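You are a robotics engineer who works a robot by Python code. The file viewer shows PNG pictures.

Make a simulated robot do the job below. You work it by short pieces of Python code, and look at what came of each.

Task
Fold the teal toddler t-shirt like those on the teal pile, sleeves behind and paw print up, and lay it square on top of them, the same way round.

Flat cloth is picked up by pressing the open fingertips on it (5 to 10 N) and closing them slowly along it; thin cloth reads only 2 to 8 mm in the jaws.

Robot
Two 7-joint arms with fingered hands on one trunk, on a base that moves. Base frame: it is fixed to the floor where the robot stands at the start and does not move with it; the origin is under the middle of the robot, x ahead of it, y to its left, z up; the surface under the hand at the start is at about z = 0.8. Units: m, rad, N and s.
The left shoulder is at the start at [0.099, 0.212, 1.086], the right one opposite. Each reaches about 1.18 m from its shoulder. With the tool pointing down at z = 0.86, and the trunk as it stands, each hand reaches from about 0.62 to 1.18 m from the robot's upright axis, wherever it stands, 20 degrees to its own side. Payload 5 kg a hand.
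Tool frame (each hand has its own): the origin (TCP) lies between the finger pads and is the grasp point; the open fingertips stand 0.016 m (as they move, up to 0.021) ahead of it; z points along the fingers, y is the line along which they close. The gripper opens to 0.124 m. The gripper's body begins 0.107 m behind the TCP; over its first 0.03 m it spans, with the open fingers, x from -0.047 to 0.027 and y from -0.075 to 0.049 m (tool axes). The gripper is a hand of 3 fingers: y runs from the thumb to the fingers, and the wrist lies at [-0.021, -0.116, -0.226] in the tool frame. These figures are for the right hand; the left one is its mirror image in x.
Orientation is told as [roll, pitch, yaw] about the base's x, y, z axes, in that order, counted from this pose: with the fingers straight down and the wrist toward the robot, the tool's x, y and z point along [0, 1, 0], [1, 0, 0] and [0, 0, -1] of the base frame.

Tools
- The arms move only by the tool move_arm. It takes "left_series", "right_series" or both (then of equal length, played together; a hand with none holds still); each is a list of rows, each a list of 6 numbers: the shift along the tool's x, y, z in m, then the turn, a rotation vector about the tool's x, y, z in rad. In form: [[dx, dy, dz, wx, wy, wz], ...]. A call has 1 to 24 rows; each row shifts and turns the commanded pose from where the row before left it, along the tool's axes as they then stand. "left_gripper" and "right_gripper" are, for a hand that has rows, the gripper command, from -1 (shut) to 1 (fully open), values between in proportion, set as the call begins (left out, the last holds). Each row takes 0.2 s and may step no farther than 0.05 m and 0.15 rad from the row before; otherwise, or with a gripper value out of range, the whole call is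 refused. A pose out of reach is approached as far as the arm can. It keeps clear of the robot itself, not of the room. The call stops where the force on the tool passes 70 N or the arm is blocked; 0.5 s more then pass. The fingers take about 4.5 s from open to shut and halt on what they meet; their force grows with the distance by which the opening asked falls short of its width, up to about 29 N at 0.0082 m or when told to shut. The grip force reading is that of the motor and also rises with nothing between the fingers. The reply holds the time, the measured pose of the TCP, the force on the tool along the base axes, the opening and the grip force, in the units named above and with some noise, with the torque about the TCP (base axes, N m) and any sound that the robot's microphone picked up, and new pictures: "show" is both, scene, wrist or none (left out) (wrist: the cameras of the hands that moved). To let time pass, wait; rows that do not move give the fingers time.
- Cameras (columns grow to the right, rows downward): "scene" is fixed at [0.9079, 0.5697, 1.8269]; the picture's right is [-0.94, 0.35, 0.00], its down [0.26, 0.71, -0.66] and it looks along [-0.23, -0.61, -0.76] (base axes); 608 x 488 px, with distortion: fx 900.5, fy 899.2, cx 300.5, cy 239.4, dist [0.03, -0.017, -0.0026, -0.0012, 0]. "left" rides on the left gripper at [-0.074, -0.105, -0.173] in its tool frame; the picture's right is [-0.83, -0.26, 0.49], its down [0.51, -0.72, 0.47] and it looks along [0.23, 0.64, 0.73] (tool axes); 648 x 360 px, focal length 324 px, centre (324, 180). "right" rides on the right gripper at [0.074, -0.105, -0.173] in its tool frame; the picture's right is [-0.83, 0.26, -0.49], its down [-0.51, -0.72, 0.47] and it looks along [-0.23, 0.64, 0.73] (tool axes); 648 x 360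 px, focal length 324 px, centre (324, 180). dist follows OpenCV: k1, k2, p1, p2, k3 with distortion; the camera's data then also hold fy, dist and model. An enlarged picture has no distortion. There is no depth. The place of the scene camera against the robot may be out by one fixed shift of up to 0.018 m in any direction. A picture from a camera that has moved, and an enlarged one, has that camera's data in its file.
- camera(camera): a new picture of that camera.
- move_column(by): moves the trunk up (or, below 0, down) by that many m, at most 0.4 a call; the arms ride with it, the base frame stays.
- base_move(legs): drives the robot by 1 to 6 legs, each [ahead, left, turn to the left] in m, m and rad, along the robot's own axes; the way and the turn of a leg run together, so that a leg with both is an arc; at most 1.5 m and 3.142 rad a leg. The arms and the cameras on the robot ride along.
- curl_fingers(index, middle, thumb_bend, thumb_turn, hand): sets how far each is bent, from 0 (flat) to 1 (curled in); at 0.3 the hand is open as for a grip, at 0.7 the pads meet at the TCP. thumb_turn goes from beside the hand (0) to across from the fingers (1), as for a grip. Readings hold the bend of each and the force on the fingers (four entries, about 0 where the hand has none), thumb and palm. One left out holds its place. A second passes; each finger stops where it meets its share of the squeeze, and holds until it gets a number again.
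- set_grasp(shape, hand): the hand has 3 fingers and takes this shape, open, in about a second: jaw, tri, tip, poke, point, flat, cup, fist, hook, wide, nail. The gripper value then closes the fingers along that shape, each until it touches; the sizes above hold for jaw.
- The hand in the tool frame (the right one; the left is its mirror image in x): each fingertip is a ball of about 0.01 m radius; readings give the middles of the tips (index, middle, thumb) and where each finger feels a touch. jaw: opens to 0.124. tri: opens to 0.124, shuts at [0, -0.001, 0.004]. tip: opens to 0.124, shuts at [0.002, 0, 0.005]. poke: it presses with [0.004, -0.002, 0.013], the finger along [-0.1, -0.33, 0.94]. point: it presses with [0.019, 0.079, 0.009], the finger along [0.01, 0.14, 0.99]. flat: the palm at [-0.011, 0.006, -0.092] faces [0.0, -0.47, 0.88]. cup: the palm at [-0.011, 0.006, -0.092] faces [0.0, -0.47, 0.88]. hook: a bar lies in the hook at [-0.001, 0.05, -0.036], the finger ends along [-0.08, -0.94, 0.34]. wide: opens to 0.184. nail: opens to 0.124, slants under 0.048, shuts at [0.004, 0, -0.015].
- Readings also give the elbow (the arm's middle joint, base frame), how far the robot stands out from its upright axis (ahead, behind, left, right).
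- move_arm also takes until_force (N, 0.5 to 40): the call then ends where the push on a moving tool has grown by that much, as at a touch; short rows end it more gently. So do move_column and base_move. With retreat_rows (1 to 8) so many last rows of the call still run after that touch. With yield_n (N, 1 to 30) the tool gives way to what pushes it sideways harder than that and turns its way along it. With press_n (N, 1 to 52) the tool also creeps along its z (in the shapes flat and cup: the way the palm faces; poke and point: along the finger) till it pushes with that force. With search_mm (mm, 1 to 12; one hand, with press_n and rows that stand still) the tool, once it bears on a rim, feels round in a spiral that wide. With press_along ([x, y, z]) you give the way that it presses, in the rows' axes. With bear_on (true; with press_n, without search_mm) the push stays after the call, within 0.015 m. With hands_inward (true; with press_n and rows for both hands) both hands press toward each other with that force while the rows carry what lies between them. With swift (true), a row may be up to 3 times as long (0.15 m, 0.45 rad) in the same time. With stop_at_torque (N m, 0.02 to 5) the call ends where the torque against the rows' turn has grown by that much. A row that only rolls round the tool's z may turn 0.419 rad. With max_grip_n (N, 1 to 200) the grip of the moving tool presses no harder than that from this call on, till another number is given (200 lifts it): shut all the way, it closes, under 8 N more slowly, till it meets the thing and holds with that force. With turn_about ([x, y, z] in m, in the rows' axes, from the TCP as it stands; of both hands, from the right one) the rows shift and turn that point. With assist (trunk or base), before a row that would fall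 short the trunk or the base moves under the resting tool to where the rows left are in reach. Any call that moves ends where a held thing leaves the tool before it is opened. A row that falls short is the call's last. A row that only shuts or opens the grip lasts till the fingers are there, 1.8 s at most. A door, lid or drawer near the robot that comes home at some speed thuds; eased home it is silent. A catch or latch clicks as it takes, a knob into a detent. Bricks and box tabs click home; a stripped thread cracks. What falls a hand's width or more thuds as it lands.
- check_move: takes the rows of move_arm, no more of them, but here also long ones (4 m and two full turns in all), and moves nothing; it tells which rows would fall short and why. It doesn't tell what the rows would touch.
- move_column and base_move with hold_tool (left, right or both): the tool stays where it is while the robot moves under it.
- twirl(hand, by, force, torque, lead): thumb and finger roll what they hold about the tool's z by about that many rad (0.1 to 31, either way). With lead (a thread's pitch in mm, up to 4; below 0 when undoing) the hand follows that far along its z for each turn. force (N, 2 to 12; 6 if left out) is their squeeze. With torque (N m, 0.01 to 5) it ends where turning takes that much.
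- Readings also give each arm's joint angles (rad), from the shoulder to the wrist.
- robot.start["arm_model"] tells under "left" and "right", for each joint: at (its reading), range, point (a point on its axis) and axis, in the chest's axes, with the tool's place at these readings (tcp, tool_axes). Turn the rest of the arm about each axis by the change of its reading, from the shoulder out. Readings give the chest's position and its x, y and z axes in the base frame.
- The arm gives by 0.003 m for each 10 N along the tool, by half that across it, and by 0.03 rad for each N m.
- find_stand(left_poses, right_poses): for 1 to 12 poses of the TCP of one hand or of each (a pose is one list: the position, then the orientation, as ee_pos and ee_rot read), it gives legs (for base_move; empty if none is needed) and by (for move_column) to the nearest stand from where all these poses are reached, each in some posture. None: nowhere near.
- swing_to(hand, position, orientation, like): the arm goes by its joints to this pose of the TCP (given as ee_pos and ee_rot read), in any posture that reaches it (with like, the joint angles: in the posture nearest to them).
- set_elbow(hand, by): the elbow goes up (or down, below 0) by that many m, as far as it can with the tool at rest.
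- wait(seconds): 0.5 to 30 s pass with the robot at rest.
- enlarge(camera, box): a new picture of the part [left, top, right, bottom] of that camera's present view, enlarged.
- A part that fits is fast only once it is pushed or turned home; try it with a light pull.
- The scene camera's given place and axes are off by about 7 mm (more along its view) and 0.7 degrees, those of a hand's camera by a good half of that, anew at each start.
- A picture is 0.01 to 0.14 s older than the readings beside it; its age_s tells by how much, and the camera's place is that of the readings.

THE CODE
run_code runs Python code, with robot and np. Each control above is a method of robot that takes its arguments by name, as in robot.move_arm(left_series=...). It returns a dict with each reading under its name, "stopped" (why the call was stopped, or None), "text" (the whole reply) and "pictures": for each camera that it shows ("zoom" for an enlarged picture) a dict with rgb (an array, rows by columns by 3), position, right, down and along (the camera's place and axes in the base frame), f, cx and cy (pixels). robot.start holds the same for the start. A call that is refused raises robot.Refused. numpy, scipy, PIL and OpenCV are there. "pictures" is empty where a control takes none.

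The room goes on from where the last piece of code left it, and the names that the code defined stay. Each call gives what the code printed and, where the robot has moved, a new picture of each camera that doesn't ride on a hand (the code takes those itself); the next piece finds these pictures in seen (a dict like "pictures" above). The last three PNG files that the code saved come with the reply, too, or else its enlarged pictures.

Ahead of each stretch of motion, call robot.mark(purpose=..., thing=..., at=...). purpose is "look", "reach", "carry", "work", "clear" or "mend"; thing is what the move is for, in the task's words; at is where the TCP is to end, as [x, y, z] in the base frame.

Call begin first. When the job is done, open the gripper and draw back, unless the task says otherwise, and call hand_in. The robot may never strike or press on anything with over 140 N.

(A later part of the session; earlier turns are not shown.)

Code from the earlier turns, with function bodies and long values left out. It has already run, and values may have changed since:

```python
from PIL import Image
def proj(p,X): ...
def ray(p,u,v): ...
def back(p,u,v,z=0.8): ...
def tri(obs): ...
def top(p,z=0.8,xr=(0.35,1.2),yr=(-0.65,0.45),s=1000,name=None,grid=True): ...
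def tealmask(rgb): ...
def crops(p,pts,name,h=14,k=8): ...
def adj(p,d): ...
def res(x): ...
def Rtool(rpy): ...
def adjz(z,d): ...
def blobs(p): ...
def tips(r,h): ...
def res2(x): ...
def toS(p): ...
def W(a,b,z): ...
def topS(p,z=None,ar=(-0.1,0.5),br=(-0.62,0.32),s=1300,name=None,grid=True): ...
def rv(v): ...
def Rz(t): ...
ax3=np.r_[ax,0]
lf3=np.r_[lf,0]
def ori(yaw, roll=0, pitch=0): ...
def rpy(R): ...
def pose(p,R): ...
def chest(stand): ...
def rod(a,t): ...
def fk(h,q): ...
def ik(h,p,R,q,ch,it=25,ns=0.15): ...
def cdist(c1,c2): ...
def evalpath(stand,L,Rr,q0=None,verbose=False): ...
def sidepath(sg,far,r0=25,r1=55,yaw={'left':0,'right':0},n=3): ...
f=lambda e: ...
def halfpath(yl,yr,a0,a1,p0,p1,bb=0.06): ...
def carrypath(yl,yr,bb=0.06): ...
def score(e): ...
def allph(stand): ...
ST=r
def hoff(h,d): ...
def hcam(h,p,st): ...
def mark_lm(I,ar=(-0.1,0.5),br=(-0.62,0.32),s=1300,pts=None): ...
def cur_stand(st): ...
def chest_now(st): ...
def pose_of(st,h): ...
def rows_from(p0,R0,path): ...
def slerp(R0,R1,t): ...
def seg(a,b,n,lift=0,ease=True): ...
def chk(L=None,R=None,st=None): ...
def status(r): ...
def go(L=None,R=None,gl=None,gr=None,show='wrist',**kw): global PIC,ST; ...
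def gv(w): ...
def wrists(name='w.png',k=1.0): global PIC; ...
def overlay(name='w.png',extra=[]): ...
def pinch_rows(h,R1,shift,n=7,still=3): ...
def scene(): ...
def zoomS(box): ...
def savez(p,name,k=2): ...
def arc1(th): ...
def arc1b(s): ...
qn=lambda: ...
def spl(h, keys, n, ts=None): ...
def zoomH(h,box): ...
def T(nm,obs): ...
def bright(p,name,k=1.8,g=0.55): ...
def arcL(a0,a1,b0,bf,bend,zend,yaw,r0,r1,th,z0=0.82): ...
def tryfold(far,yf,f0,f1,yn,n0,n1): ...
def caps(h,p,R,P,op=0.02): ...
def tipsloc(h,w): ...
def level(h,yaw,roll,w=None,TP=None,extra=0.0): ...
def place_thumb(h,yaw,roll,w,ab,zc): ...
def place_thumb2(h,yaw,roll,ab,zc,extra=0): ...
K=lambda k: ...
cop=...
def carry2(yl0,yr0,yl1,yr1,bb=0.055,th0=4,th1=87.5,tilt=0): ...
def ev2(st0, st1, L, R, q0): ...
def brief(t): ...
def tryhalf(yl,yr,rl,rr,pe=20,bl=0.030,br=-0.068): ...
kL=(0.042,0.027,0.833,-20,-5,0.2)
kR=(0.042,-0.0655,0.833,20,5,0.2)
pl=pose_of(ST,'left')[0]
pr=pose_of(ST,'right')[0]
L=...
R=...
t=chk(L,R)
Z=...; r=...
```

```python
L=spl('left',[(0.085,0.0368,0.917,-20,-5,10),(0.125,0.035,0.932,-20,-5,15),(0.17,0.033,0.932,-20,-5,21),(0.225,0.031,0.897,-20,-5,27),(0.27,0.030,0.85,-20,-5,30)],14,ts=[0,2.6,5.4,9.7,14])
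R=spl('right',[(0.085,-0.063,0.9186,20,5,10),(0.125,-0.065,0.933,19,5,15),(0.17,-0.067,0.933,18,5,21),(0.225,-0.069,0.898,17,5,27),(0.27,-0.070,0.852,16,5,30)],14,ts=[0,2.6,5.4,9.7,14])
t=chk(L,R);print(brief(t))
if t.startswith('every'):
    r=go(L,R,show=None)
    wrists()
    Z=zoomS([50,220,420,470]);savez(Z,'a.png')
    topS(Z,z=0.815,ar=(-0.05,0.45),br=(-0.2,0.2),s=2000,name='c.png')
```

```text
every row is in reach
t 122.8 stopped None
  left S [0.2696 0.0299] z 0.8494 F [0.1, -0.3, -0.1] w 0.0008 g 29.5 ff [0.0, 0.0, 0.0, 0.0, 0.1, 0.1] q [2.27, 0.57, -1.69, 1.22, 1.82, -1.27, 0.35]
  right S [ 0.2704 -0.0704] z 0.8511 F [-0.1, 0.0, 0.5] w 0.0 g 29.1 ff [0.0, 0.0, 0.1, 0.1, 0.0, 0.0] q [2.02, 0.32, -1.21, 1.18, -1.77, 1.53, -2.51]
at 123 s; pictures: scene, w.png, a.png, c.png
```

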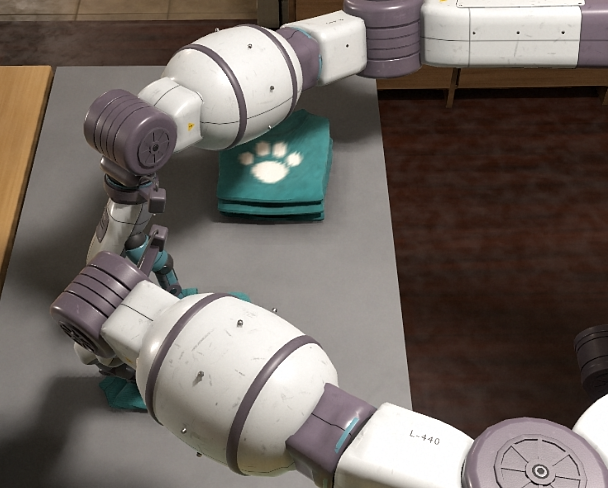

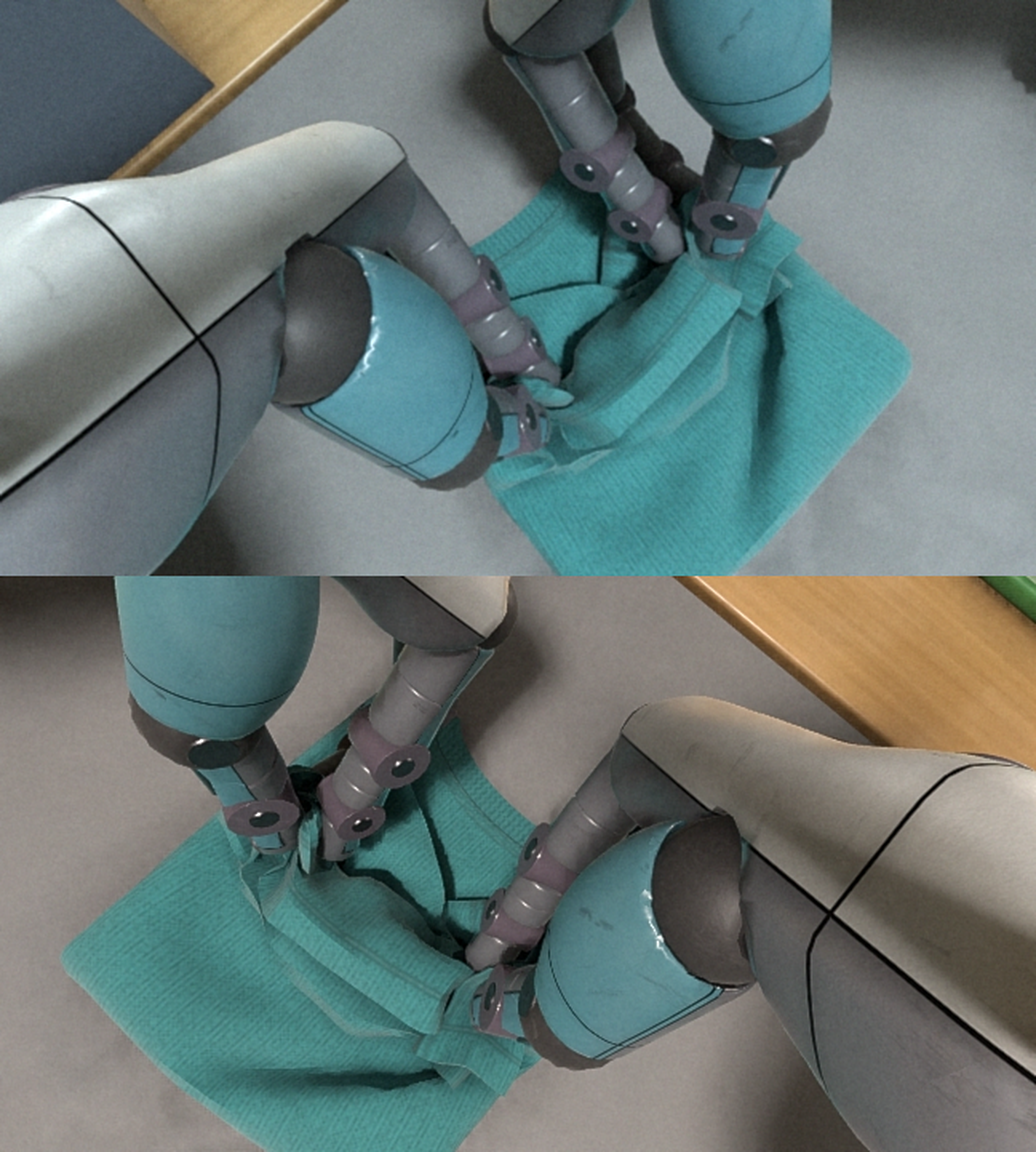

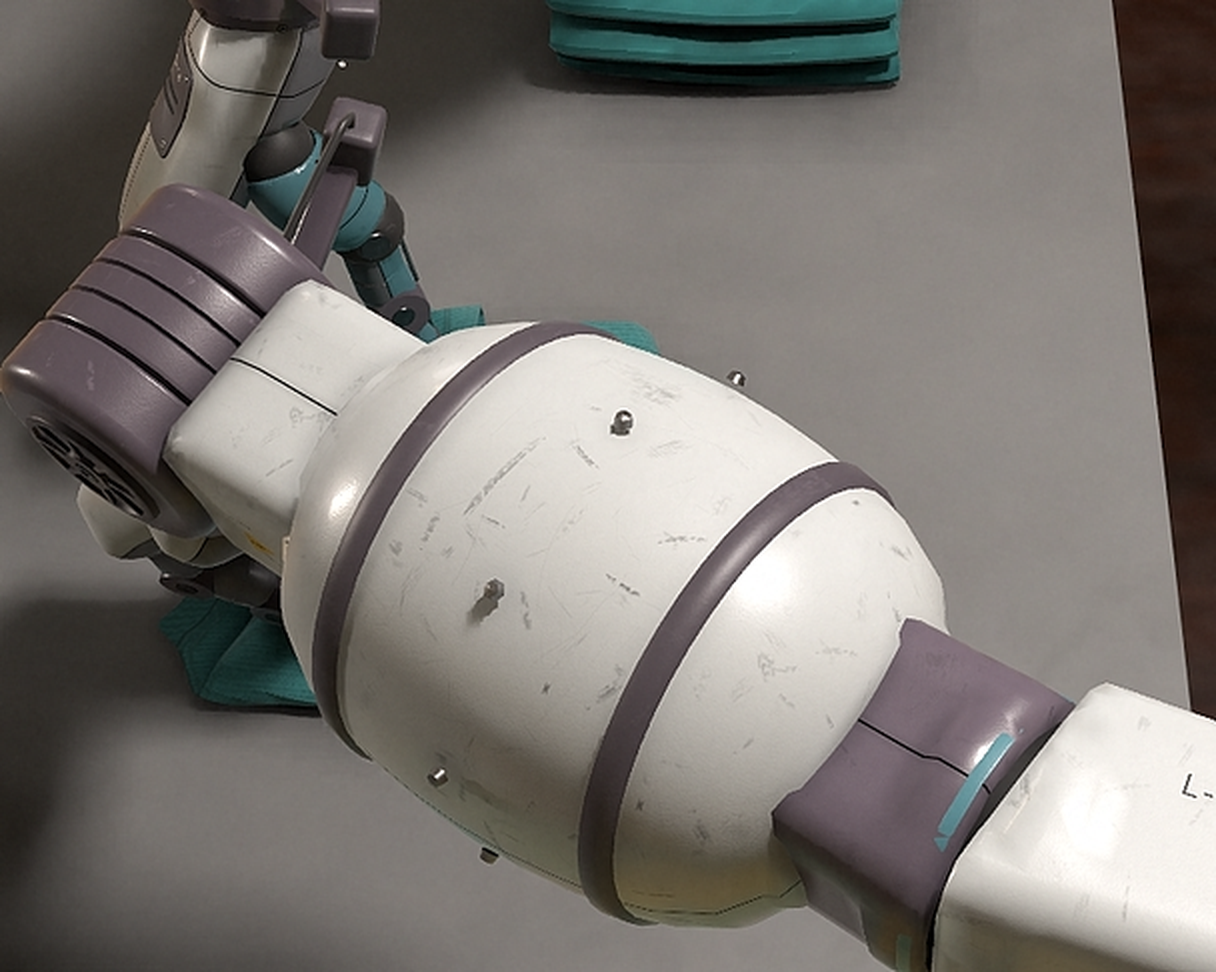

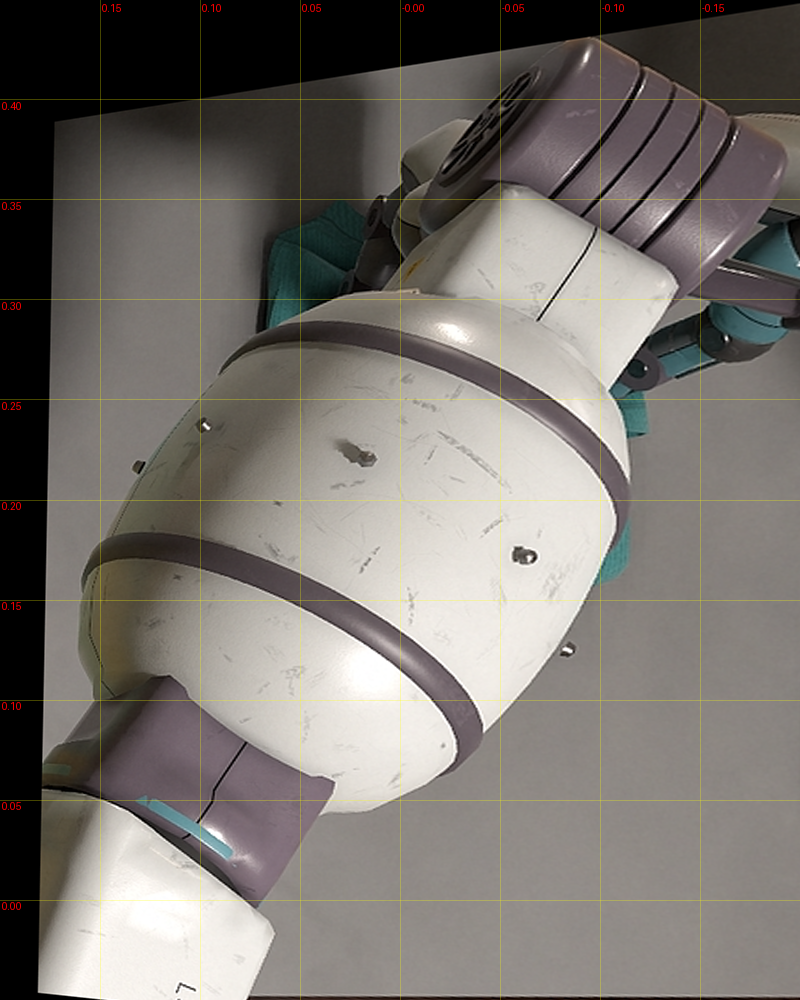

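```python
ql=hcam('left',PIC['left'],ST);qr=hcam('right',PIC['right'],ST)
def sbs(ims,name):
    Image.fromarray(np.hstack([np.array(i) for i in ims])).save(name)
sbs([topS(q,z=0.82,ar=(0.1,0.4),br=(-0.15,0.12),s=2300) for q in (ql,qr)],'a.png')
T('foldR',[(ql,910/1.6,358/1.6),(Z,652/2,330/2)])
T('hemMid',[(ql,738/1.6,298/1.6),(qr,440/1.6,(1033-576)/1.6)])
T('hemL',[(ql,612/1.6,440/1.6),(qr,268/1.6,(915-576)/1.6)]);
```

```text
foldR [ 0.161 -0.107] 0.814 [[4.4, -0.6], [-1.5, 2.7]]
hemMid [ 0.234 -0.062] 0.843 [[-0.1, -0.0], [-0.1, 0.1]]
hemL [0.23  0.016] 0.861 [[0.4, 0.4], [0.4, -0.5]]
at 123 s; pictures: a.png
```

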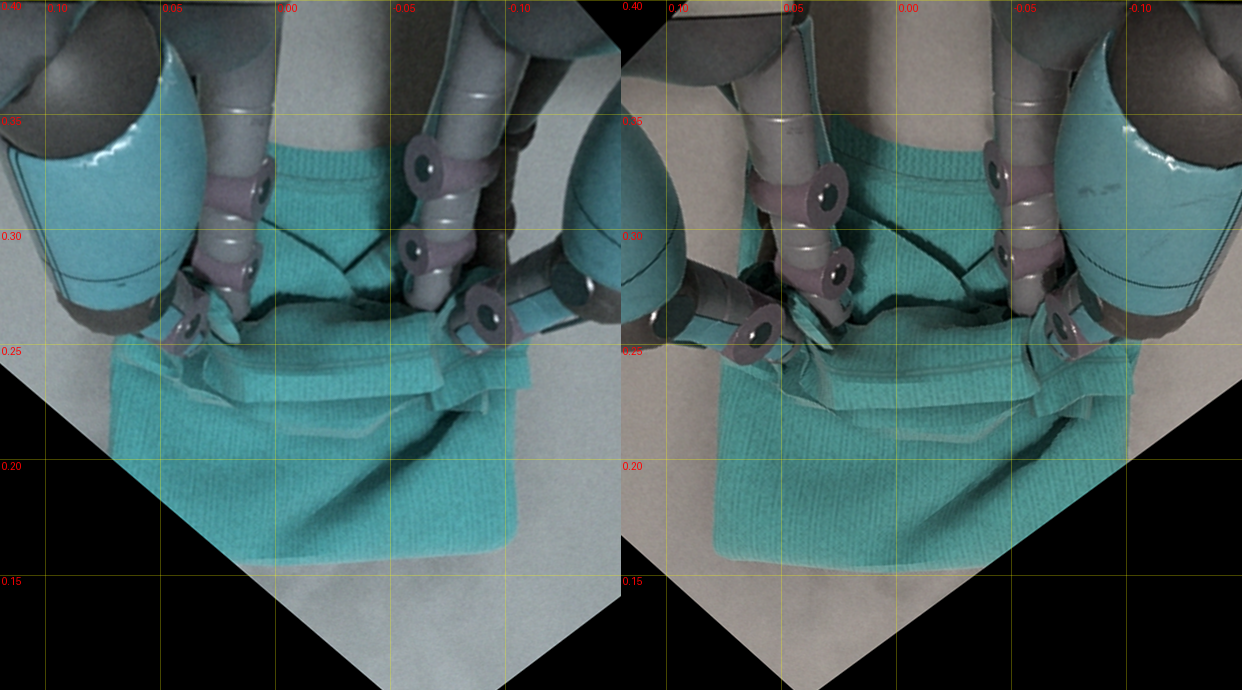

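```python
robot.mark(purpose='clear',thing='teal toddler t-shirt (half fold made)',at=W(0.19,0.03,0.895).tolist())
L=spl('left',[(0.27,0.030,0.8495,-20,-5,30),(0.277,0.030,0.848,-20,-5,30),(0.284,0.03,0.85,-20,-5,30),(0.285,0.031,0.885,-20,-5,22),(0.24,0.032,0.91,-20,-5,5),(0.19,0.032,0.895,-20,-5,-8)],17,ts=[0,2.5,5.5,9,13,17])
R=spl('right',[(0.27,-0.070,0.851,16,5,30),(0.277,-0.070,0.85,16,5,30),(0.284,-0.07,0.852,16,5,30),(0.285,-0.07,0.887,17,5,22),(0.24,-0.069,0.912,19,5,5),(0.19,-0.068,0.897,20,5,-8)],17,ts=[0,2.5,5.5,9,13,17])
t=chk(L,R);print(brief(t))
if t.startswith('every'):
    r=go(L,R,gv(0.025),gv(0.025),show=None)
    wrists()
    Z=zoomS([50,240,320,450]);savez(Z,'a.png')
```

```text
every row is in reach
t 126.9 stopped None
  left S [0.1913 0.032 ] z 0.8946 F [0.1, -0.1, 0.0] w 0.0257 g 0.1 ff [0.0, 0.1, 0.0, 0.1, 0.1, 0.0] q [2.37, 0.93, -1.75, 1.99, 1.06, -0.89, 0.92]
  right S [ 0.1909 -0.0685] z 0.8968 F [0.1, -0.1, 0.1] w 0.0243 g 0.0 ff [0.0, 0.1, 0.0, 0.1, 0.1, 0.0] q [1.98, 0.6, -1.26, 1.93, -2.32, 1.3, -2.16]
at 127 s; pictures: scene, w.png, a.png
```

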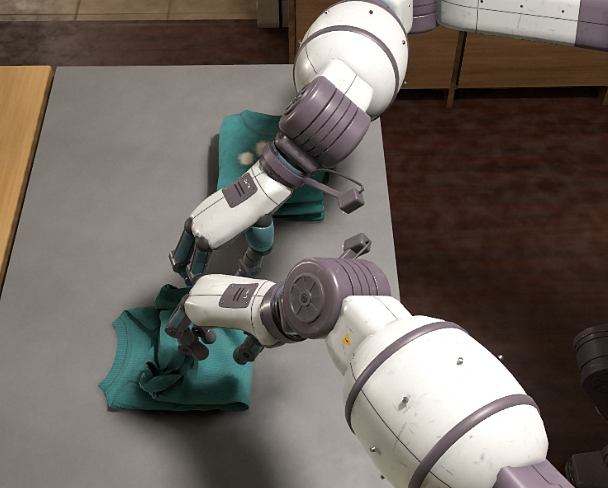

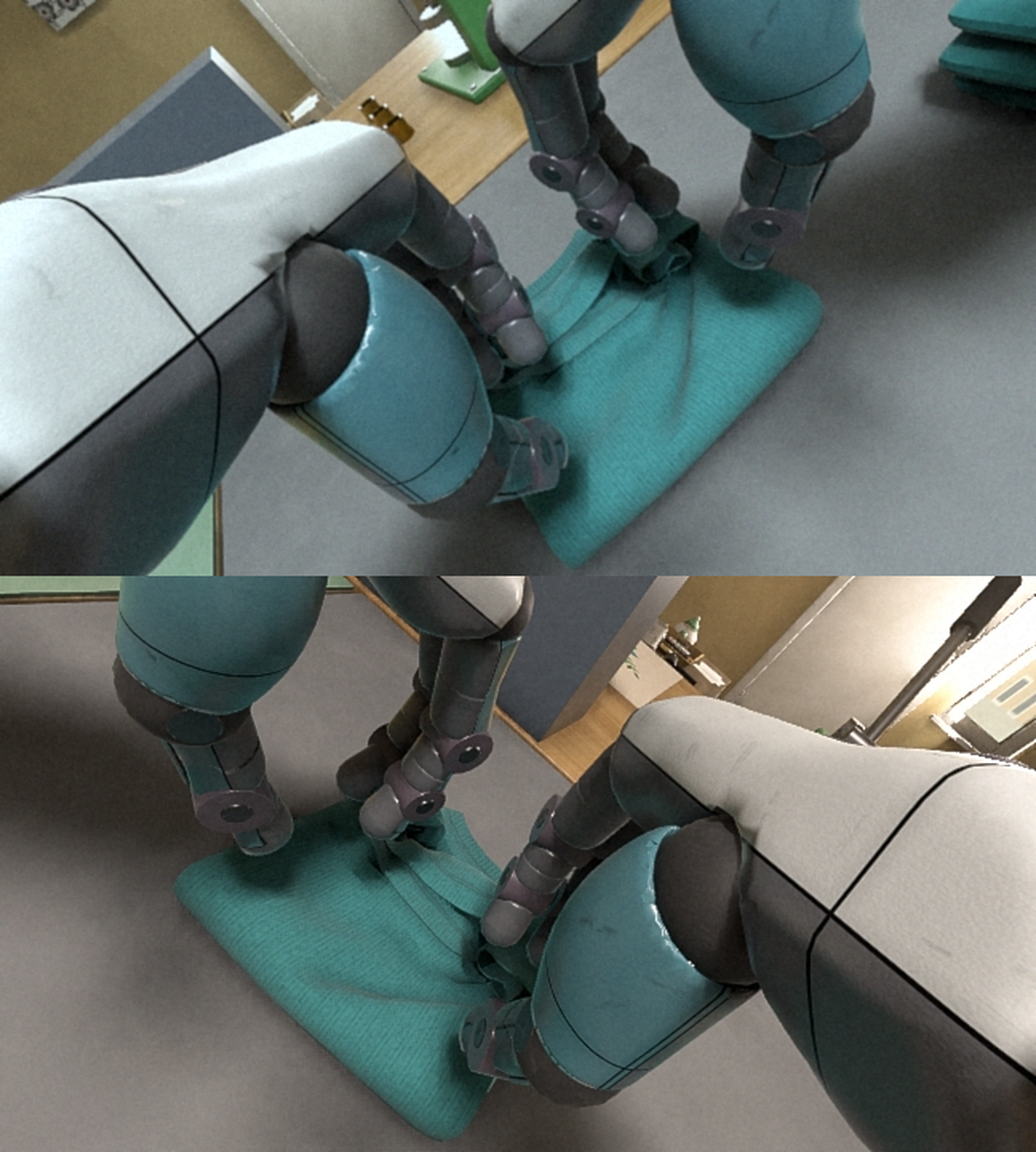

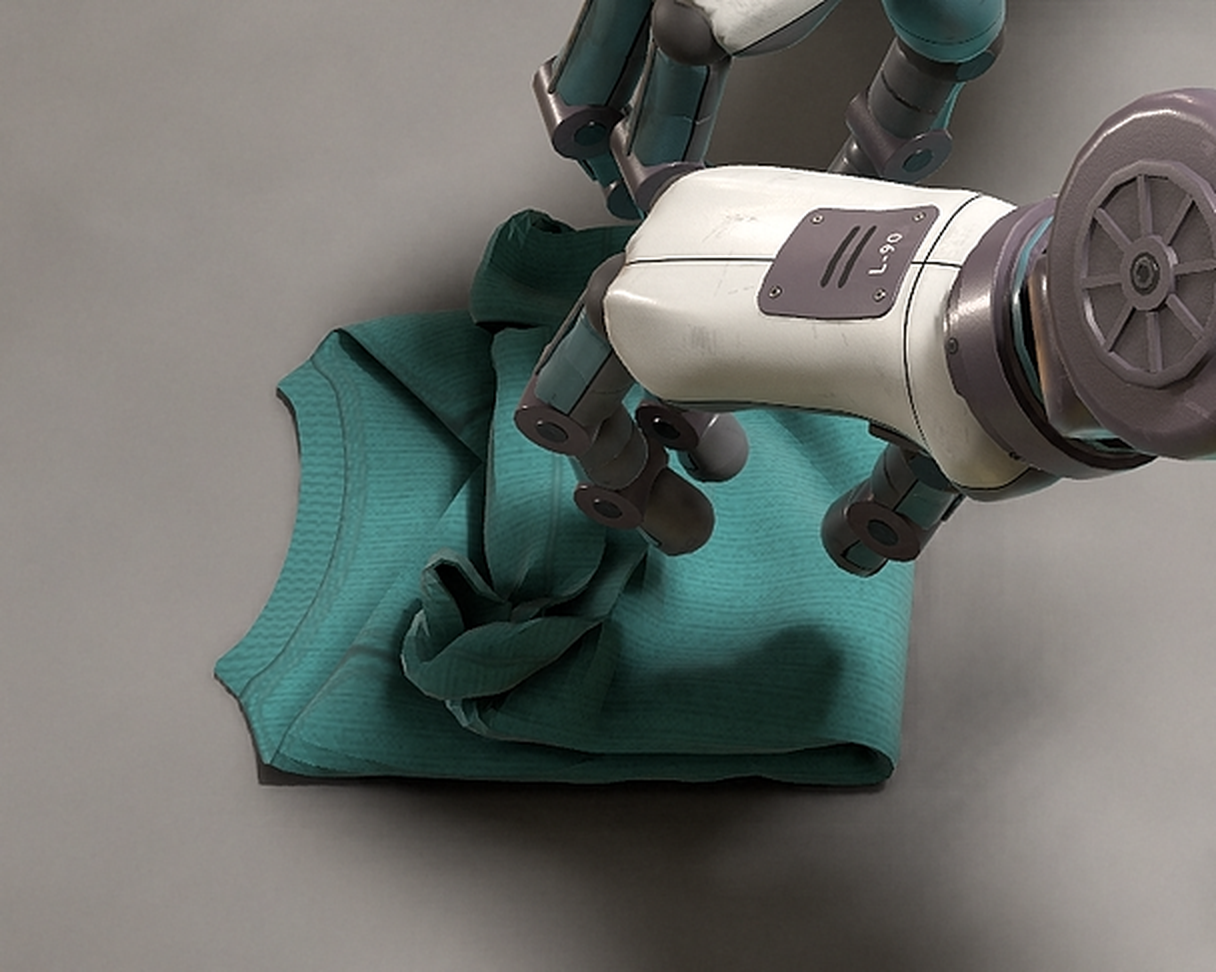

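```python
Zh=zoomH('left',[270,110,530,360]);bright(Zh,'a.png',1.7,0.6)
Zs=zoomH('right',[100,110,360,360]);bright(Zs,'b.png',1.7,0.6)
print(Zh['f'],Zs['f'])
Z4=zoomS([90,275,270,425])
sbs([topS(q,z=0.835,ar=(0.12,0.38),br=(-0.13,0.1),s=1900) for q in (Zh,Zs,Z4)],'c.png')
```

```text
466.4 466.4
at 127 s; pictures: a.png, b.png, c.png
```

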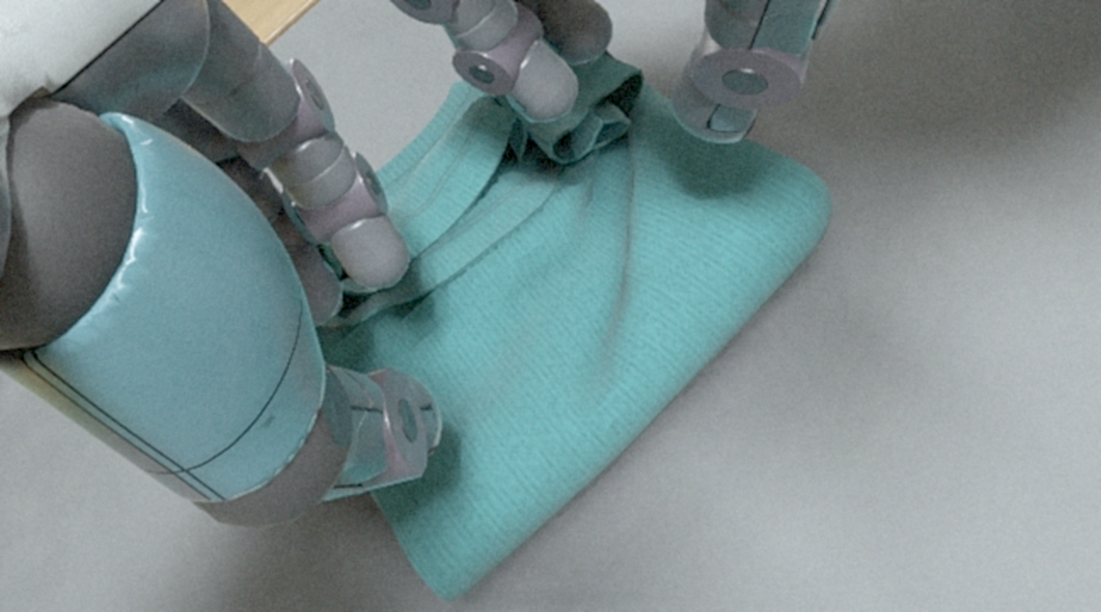

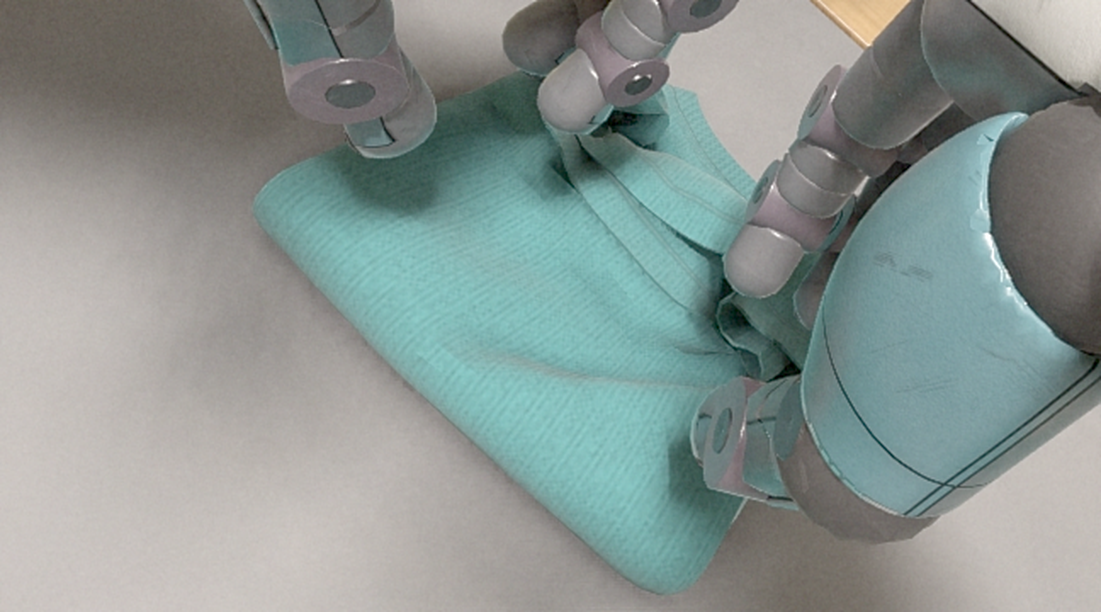

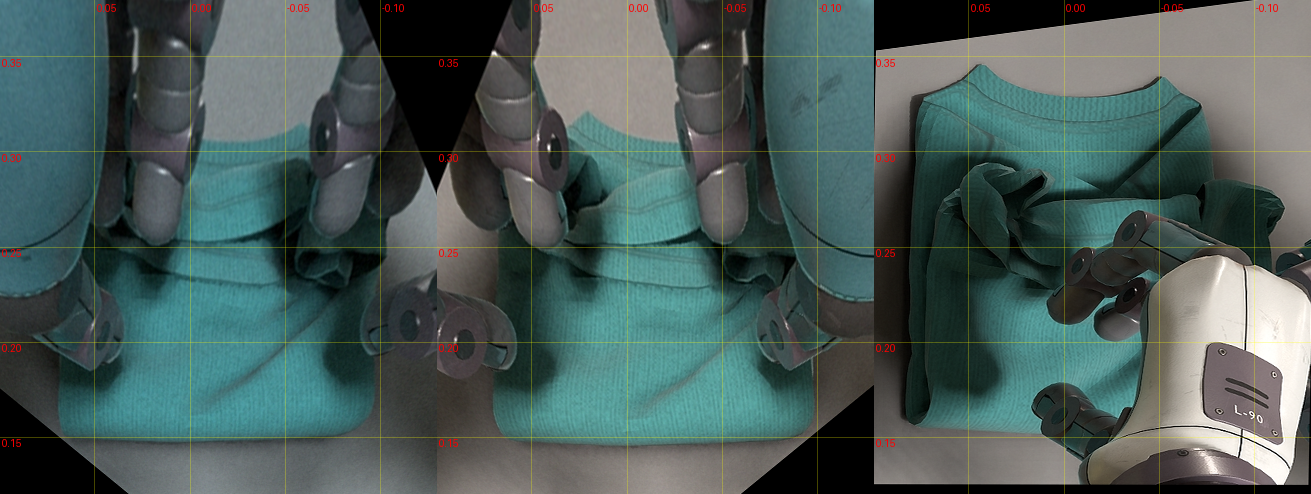

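```python
robot.mark(purpose='work',thing='teal toddler t-shirt (smooth the hem forward)',at=W(0.26,0.035,0.83).tolist())
def spread_pose(h,w,thumb,dz):
    yaw,roll=(-4,-13) if h=='left' else (4,13)
    pi=level(h,yaw,roll,w,extra=dz);Rm=ori(yaw,roll,pi);TP=tipsloc(h,w)@Rm.T
    return W(*thumb)-TP[2],Rm
thL=(0.175,0.040,0.826);thR=(0.175,-0.074,0.828)
sL=spread_pose('left',0.025,thL,0.008);sR=spread_pose('right',0.025,thR,0.008)
L=seg(pose_of(ST,'left'),sL,7);R=seg(pose_of(ST,'right'),sR,7)
print(brief(chk(L+[spread_pose('left',0.124,thL,0.008)],R+[spread_pose('right',0.124,thR,0.008)])))
print(f(evalpath(cur_stand(ST),L+[spread_pose('left',0.124,thL,0.008)],R+[spread_pose('right',0.124,thR,0.008)],q0=qn())))
r=go(L,R,show=None)
r=go([pose_of(ST,'left')]*4,[pose_of(ST,'right')]*4,press_n=3.5,press_along=[0,-0.17,1],show=None)
for h in ('left','right'): print(h,'cop',cop(h),[(toS(t).round(4).tolist(),round(float(t[2]),4)) for t in tips(ST,h)])
wrists()
```

```text
every row is in reach
{'mL': 0.46, 'mR': 0.26, 'clear': 0.018, 'err': 0.0, 'low': 0.11}
t 129.5 stopped None
  left S [0.1956 0.0388] z 0.836 F [-0.6, -0.1, 1.0] w 0.0248 g 0.0 ff [0.0, 0.0, 0.0, 0.1, 0.0, 0.0] q [2.17, 0.98, -1.7, 2.05, 0.65, -0.87, 1.4]
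  right S [ 0.196  -0.0729] z 0.8374 F [0.1, 0.1, 2.0] w 0.0243 g 0.1 ff [0.1, 0.0, 0.0, 0.1, 0.0, 0.0] q [1.8, 0.62, -1.26, 2.0, -2.65, 1.28, -1.82]
t 130.8 stopped None
  left S [0.1967 0.039 ] z 0.833 F [-0.8, 0.6, 2.3] w 0.0254 g 0.1 ff [0.0, 0.1, 0.1, 0.0, 0.0, 0.0] q [2.17, 0.98, -1.7, 2.05, 0.64, -0.87, 1.4]
  right S [ 0.1962 -0.0729] z 0.8357 F [0.0, 0.1, 2.6] w 0.0254 g 0.0 ff [0.0, 0.0, 0.0, 0.0, 0.1, 0.0] q [1.8, 0.62, -1.26, 2.0, -2.66, 1.27, -1.81]
left cop [0.184 0.035] [([0.2178, 0.0289], 0.8351), ([0.2217, 0.051], 0.8321), ([0.1755, 0.0395], 0.8233)]
right cop [ 0.154 -0.079] [([0.2176, -0.0625], 0.8381), ([0.222, -0.0856], 0.834), ([0.1745, -0.0738], 0.8267)]
at 131 s; pictures: scene, w.png
```

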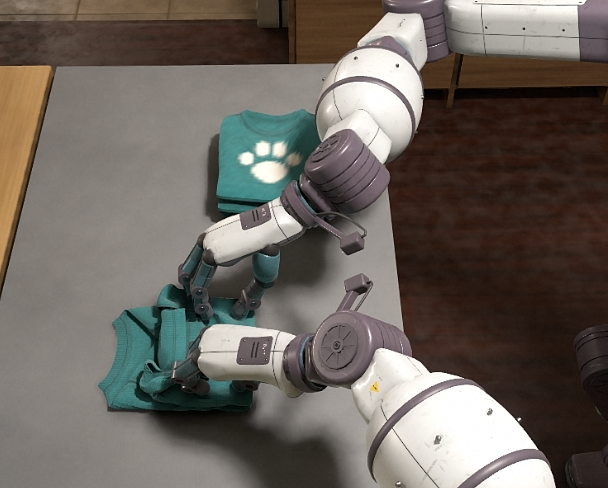

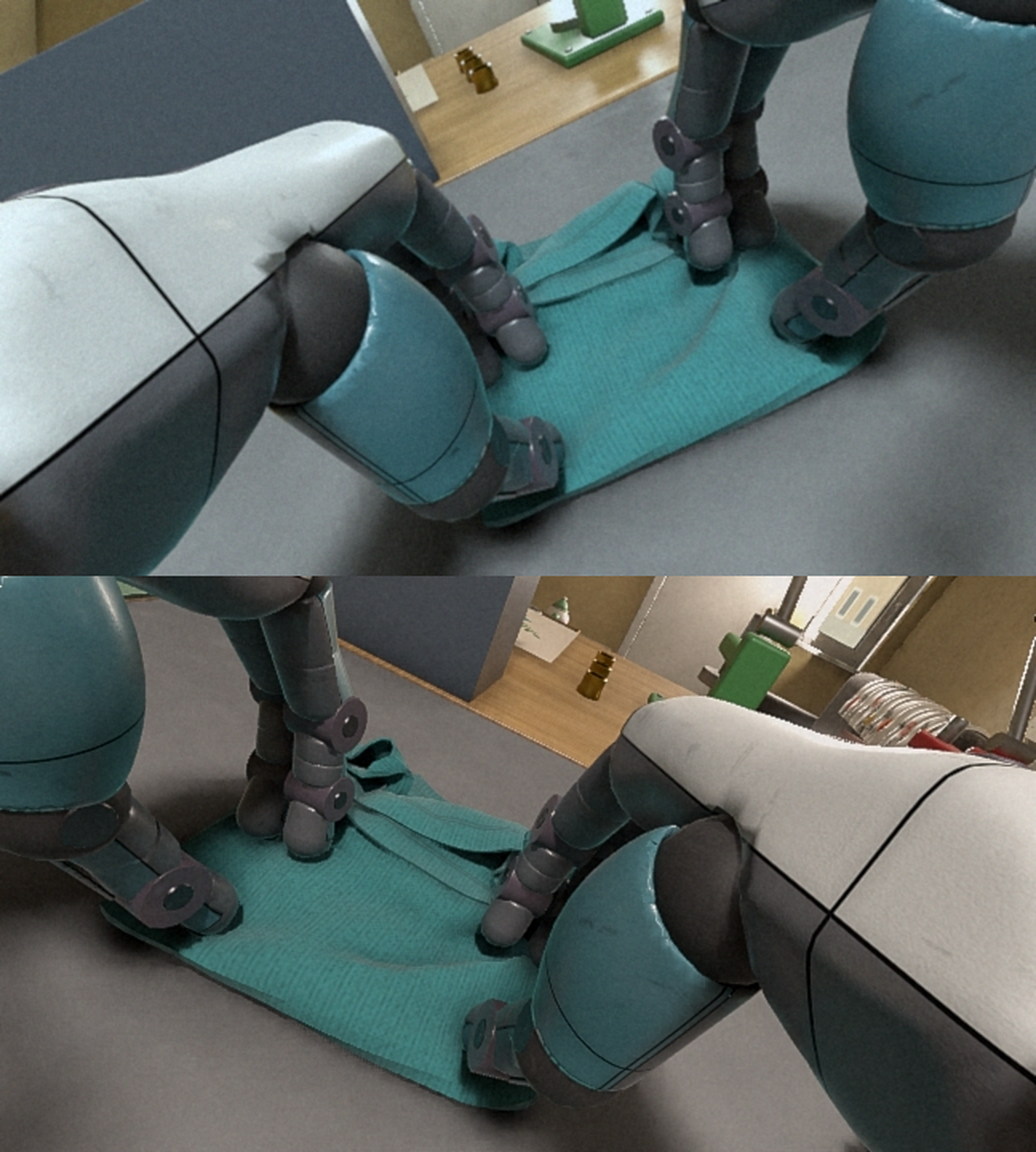

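```python
tl=tips(ST,'left')[2];tr=tips(ST,'right')[2]
thL=(*toS(tl),tl[2]);thR=(*toS(tr),tr[2])
ws=np.linspace(0.025,0.124,19)[1:]
L=[spread_pose('left',w,thL,0.008-0.004*(w-0.025)/0.099) for w in ws];R=[spread_pose('right',w,thR,0.007-0.004*(w-0.025)/0.099) for w in ws]
r=go(L,R,1,1,press_n=4,press_along=[0,-0.08,1],show=None)
for h in ('left','right'): print(h,'cop',cop(h),[(toS(t).round(4).tolist(),round(float(t[2]),4)) for t in tips(ST,h)])
wrists()
Z=zoomS([50,240,320,450]);savez(Z,'a.png')
```

```text
t 134.9 stopped None
  left S [0.2483 0.0322] z 0.823 F [-1.4, 0.3, 4.5] w 0.1177 g 0.0 ff [0.0, 0.0, 0.1, 0.0, 0.0, 0.0] q [2.21, 0.85, -1.7, 1.8, 1.01, -0.87, 1.17]
  right S [ 0.2473 -0.0671] z 0.8237 F [-0.5, 0.3, 2.6] w 0.1121 g 0.0 ff [0.0, 0.1, 0.0, 0.1, 0.0, 0.1] q [1.86, 0.54, -1.23, 1.74, -2.37, 1.26, -1.96]
left cop [0.33  0.039] [([0.3179, 0.0182], 0.8263), ([0.3211, 0.0415], 0.8199), ([0.1765, 0.0366], 0.8155)]
right cop [ 0.274 -0.086] [([0.3174, -0.0533], 0.826), ([0.3198, -0.0759], 0.8203), ([0.1782, -0.0716], 0.8174)]
at 137 s; pictures: scene, w.png, a.png
```

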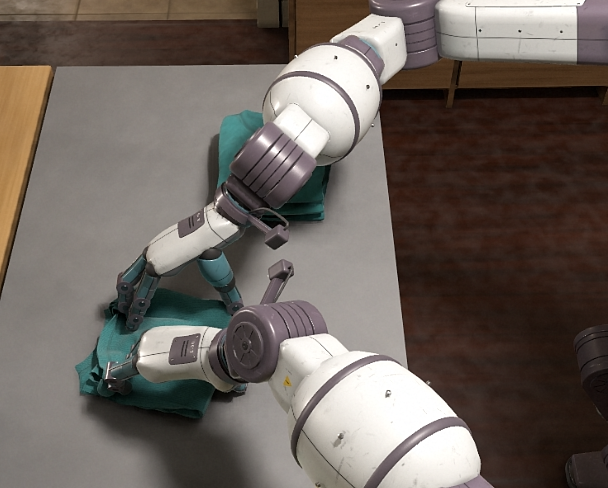

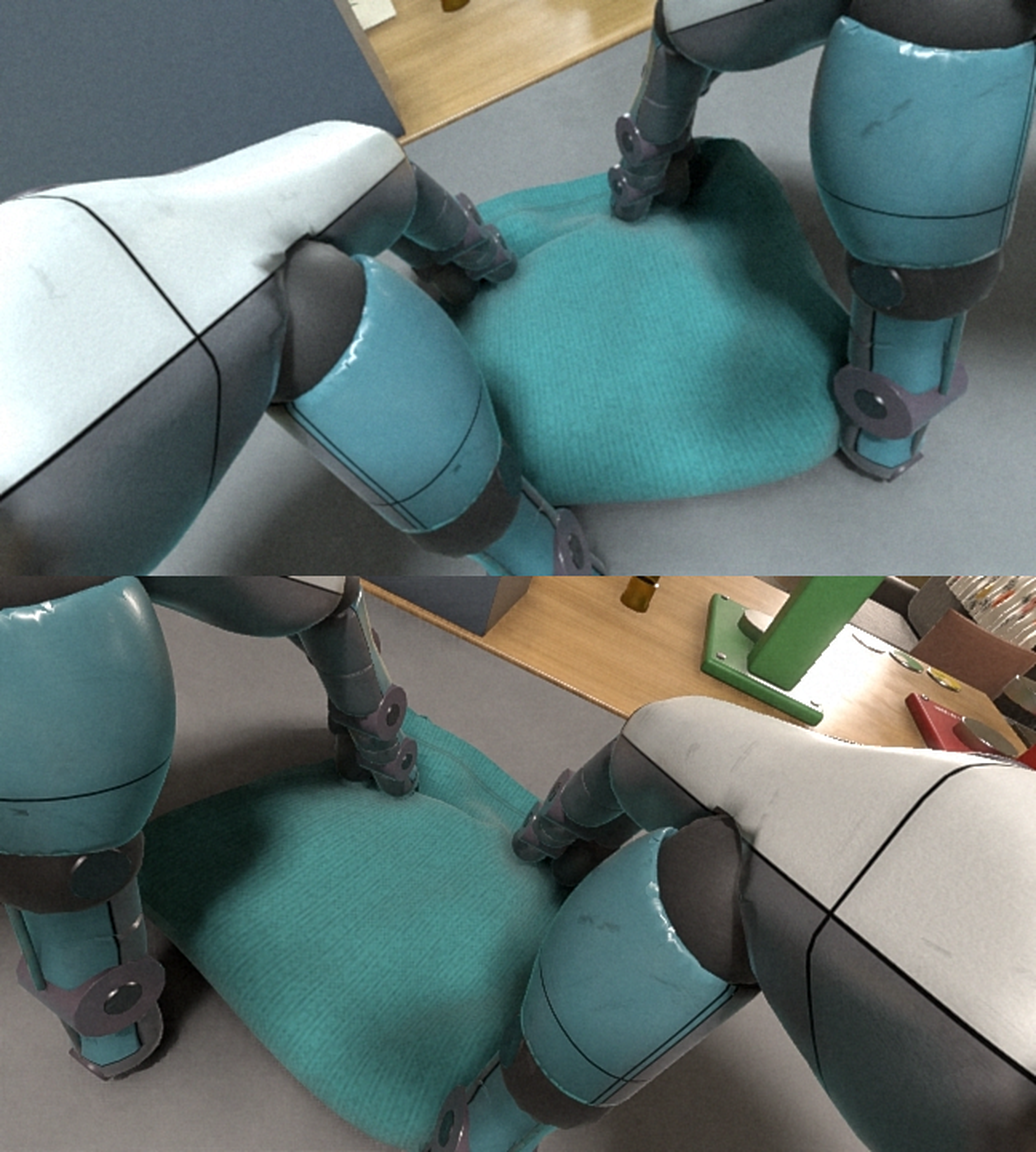

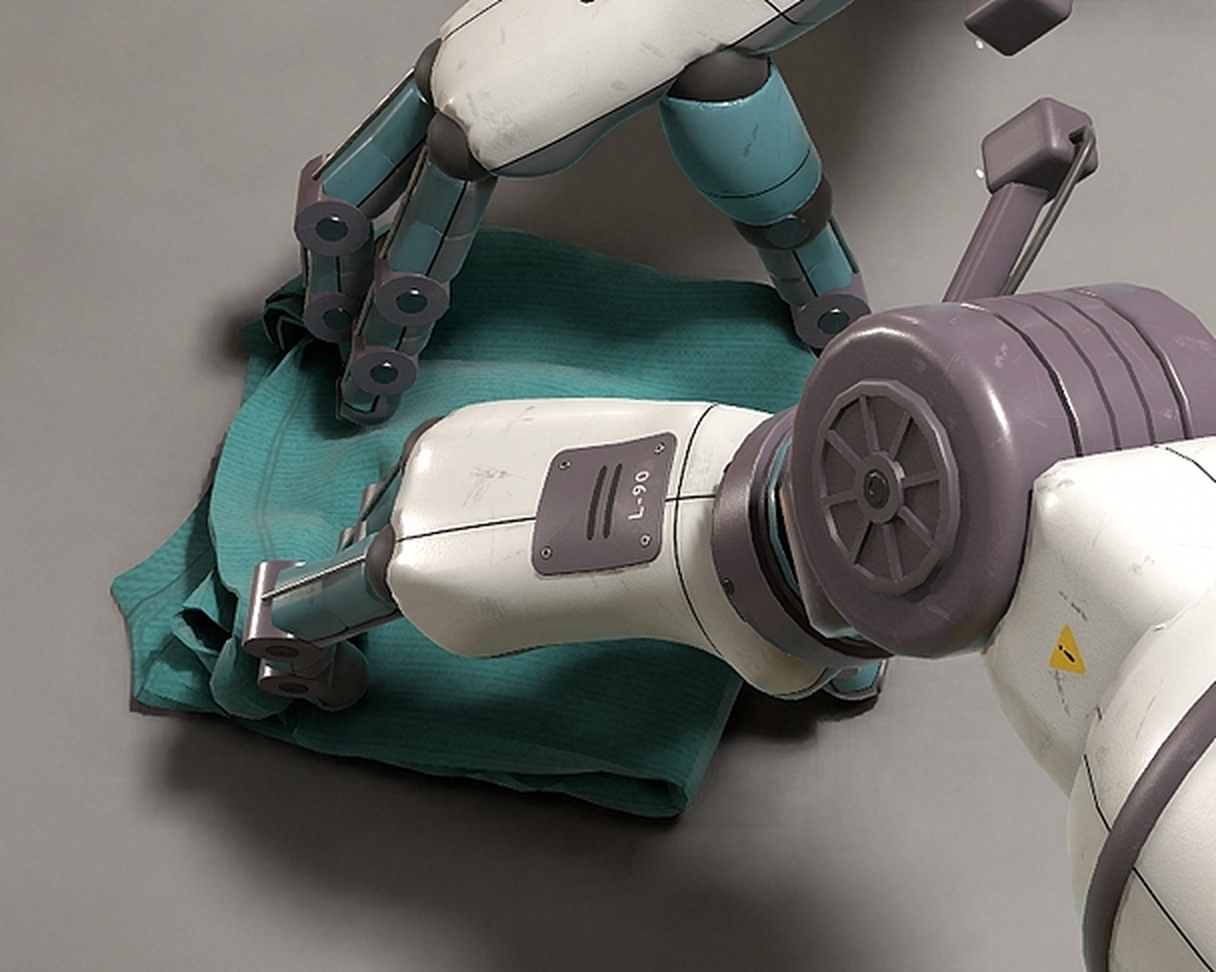

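```python
import inspect
robot.mark(purpose='clear',thing='teal toddler t-shirt',at=list(np.array(ST['left_ee_pos'])+[0,0,0.07]))
def up(h,dz,n,da=0,db=0):
    p,R=pose_of(ST,h);return seg((p,R),(p+[0,0,dz]+ax3*da+lf3*db,R),n)
L=[];Rr=[]
for h,o in (('left',L),('right',Rr)):
    p,R=pose_of(ST,h)
    o+= [(p+[0,0,0.01],R),(p+[0,0,0.03]-ax3*0.003,R),(p+[0,0,0.05]-ax3*0.012,R),(p+[0,0,0.065]-ax3*0.026,R),(p+[0,0,0.072]-ax3*0.04,R)]
r=go(L,Rr,gl=gv(0.09),gr=gv(0.09),show=None)
z=zoomS([130,110,430,350]);savez(z,'z.png',1.6)
wrists('w.png')
```

```text
t 138.9 stopped None
  left S [0.2092 0.0321] z 0.8924 F [0.1, 0.3, -0.5] w 0.0894 g 0.1 ff [0.0, 0.0, 0.0, 0.1, 0.0, 0.1] q [2.28, 0.91, -1.65, 1.92, 1.1, -0.98, 1.17]
  right S [ 0.2081 -0.067 ] z 0.8944 F [0.2, -0.1, 0.4] w 0.0894 g 0.1 ff [0.0, 0.0, 0.0, 0.1, 0.0, 0.1] q [1.93, 0.56, -1.19, 1.86, -2.3, 1.38, -1.92]
at 139 s; pictures: scene, z.png, w.png
```

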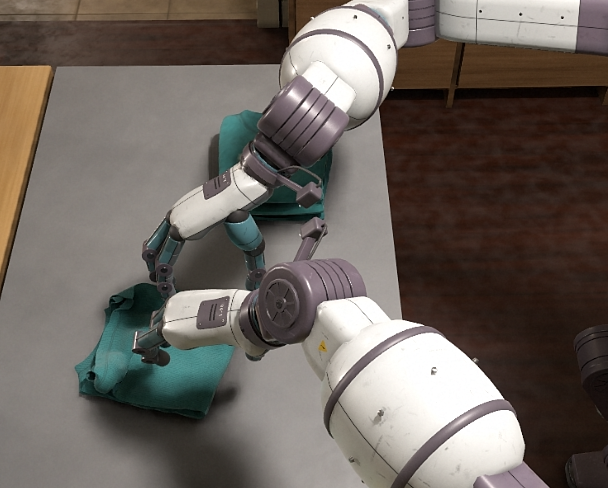

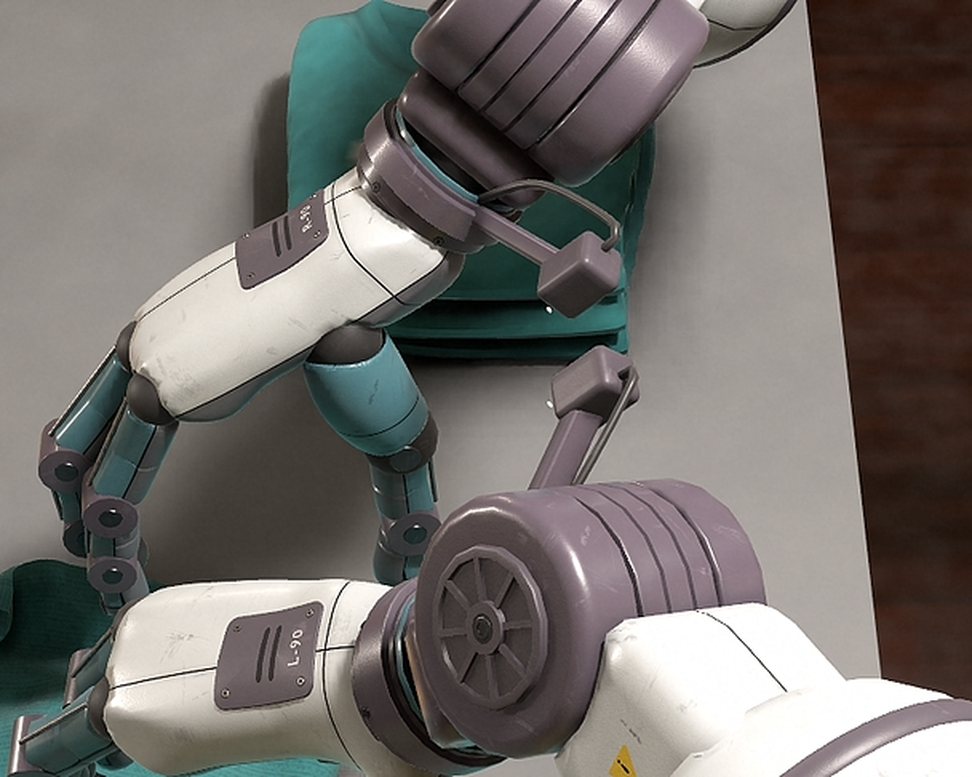

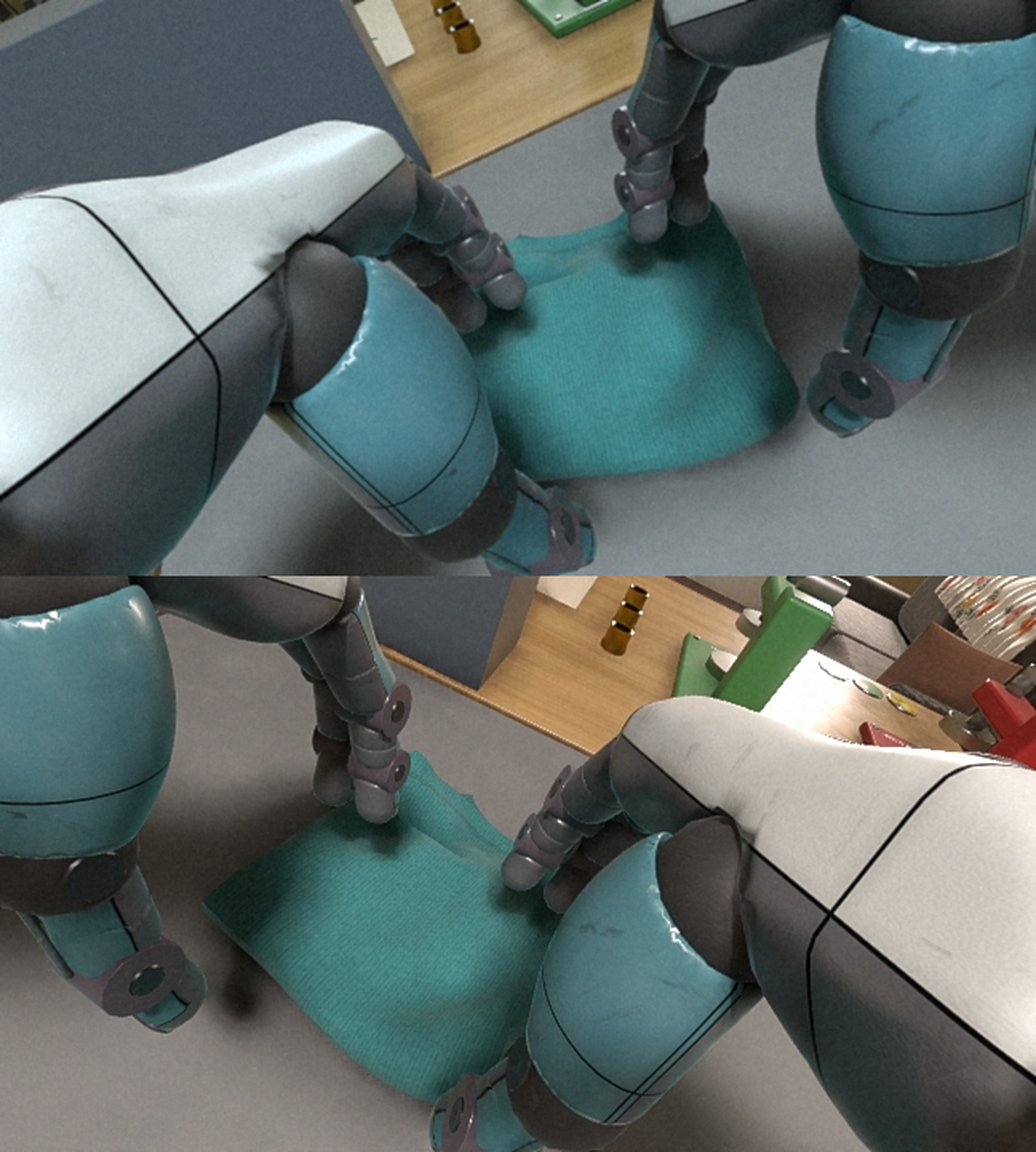

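```python
zs=zoomS([60,265,260,435]);savez(zs,'z.png',1.7)
ims=[topS(zs,0.815,(0.12,0.42),(-0.16,0.14),1900)]
zl=zoomH('left',[260,100,540,320]);zr=zoomH('right',[100,90,380,350])
ims2=[topS(zl,0.815,(0.12,0.42),(-0.16,0.14),1900),topS(zr,0.815,(0.12,0.42),(-0.16,0.14),1900)]
sbs(ims+ims2,'t.png')
print(zl['rgb'].shape,zr['rgb'].shape)
im=Image.new('RGB',(zl['rgb'].shape[1]+zr['rgb'].shape[1],max(zl['rgb'].shape[0],zr['rgb'].shape[0])))
im.paste(Image.fromarray(zl['rgb']),(0,0));im.paste(Image.fromarray(zr['rgb']),(zl['rgb'].shape[1],0))
im=Image.fromarray((255*(np.array(im)/255.)**0.7).astype(np.uint8)).resize((int(im.width*1.4),int(im.height*1.4)),Image.LANCZOS);im.save('h.png')
```

```text
(360, 648, 3) (360, 648, 3)
at 139 s; pictures: z.png, t.png, h.png
```

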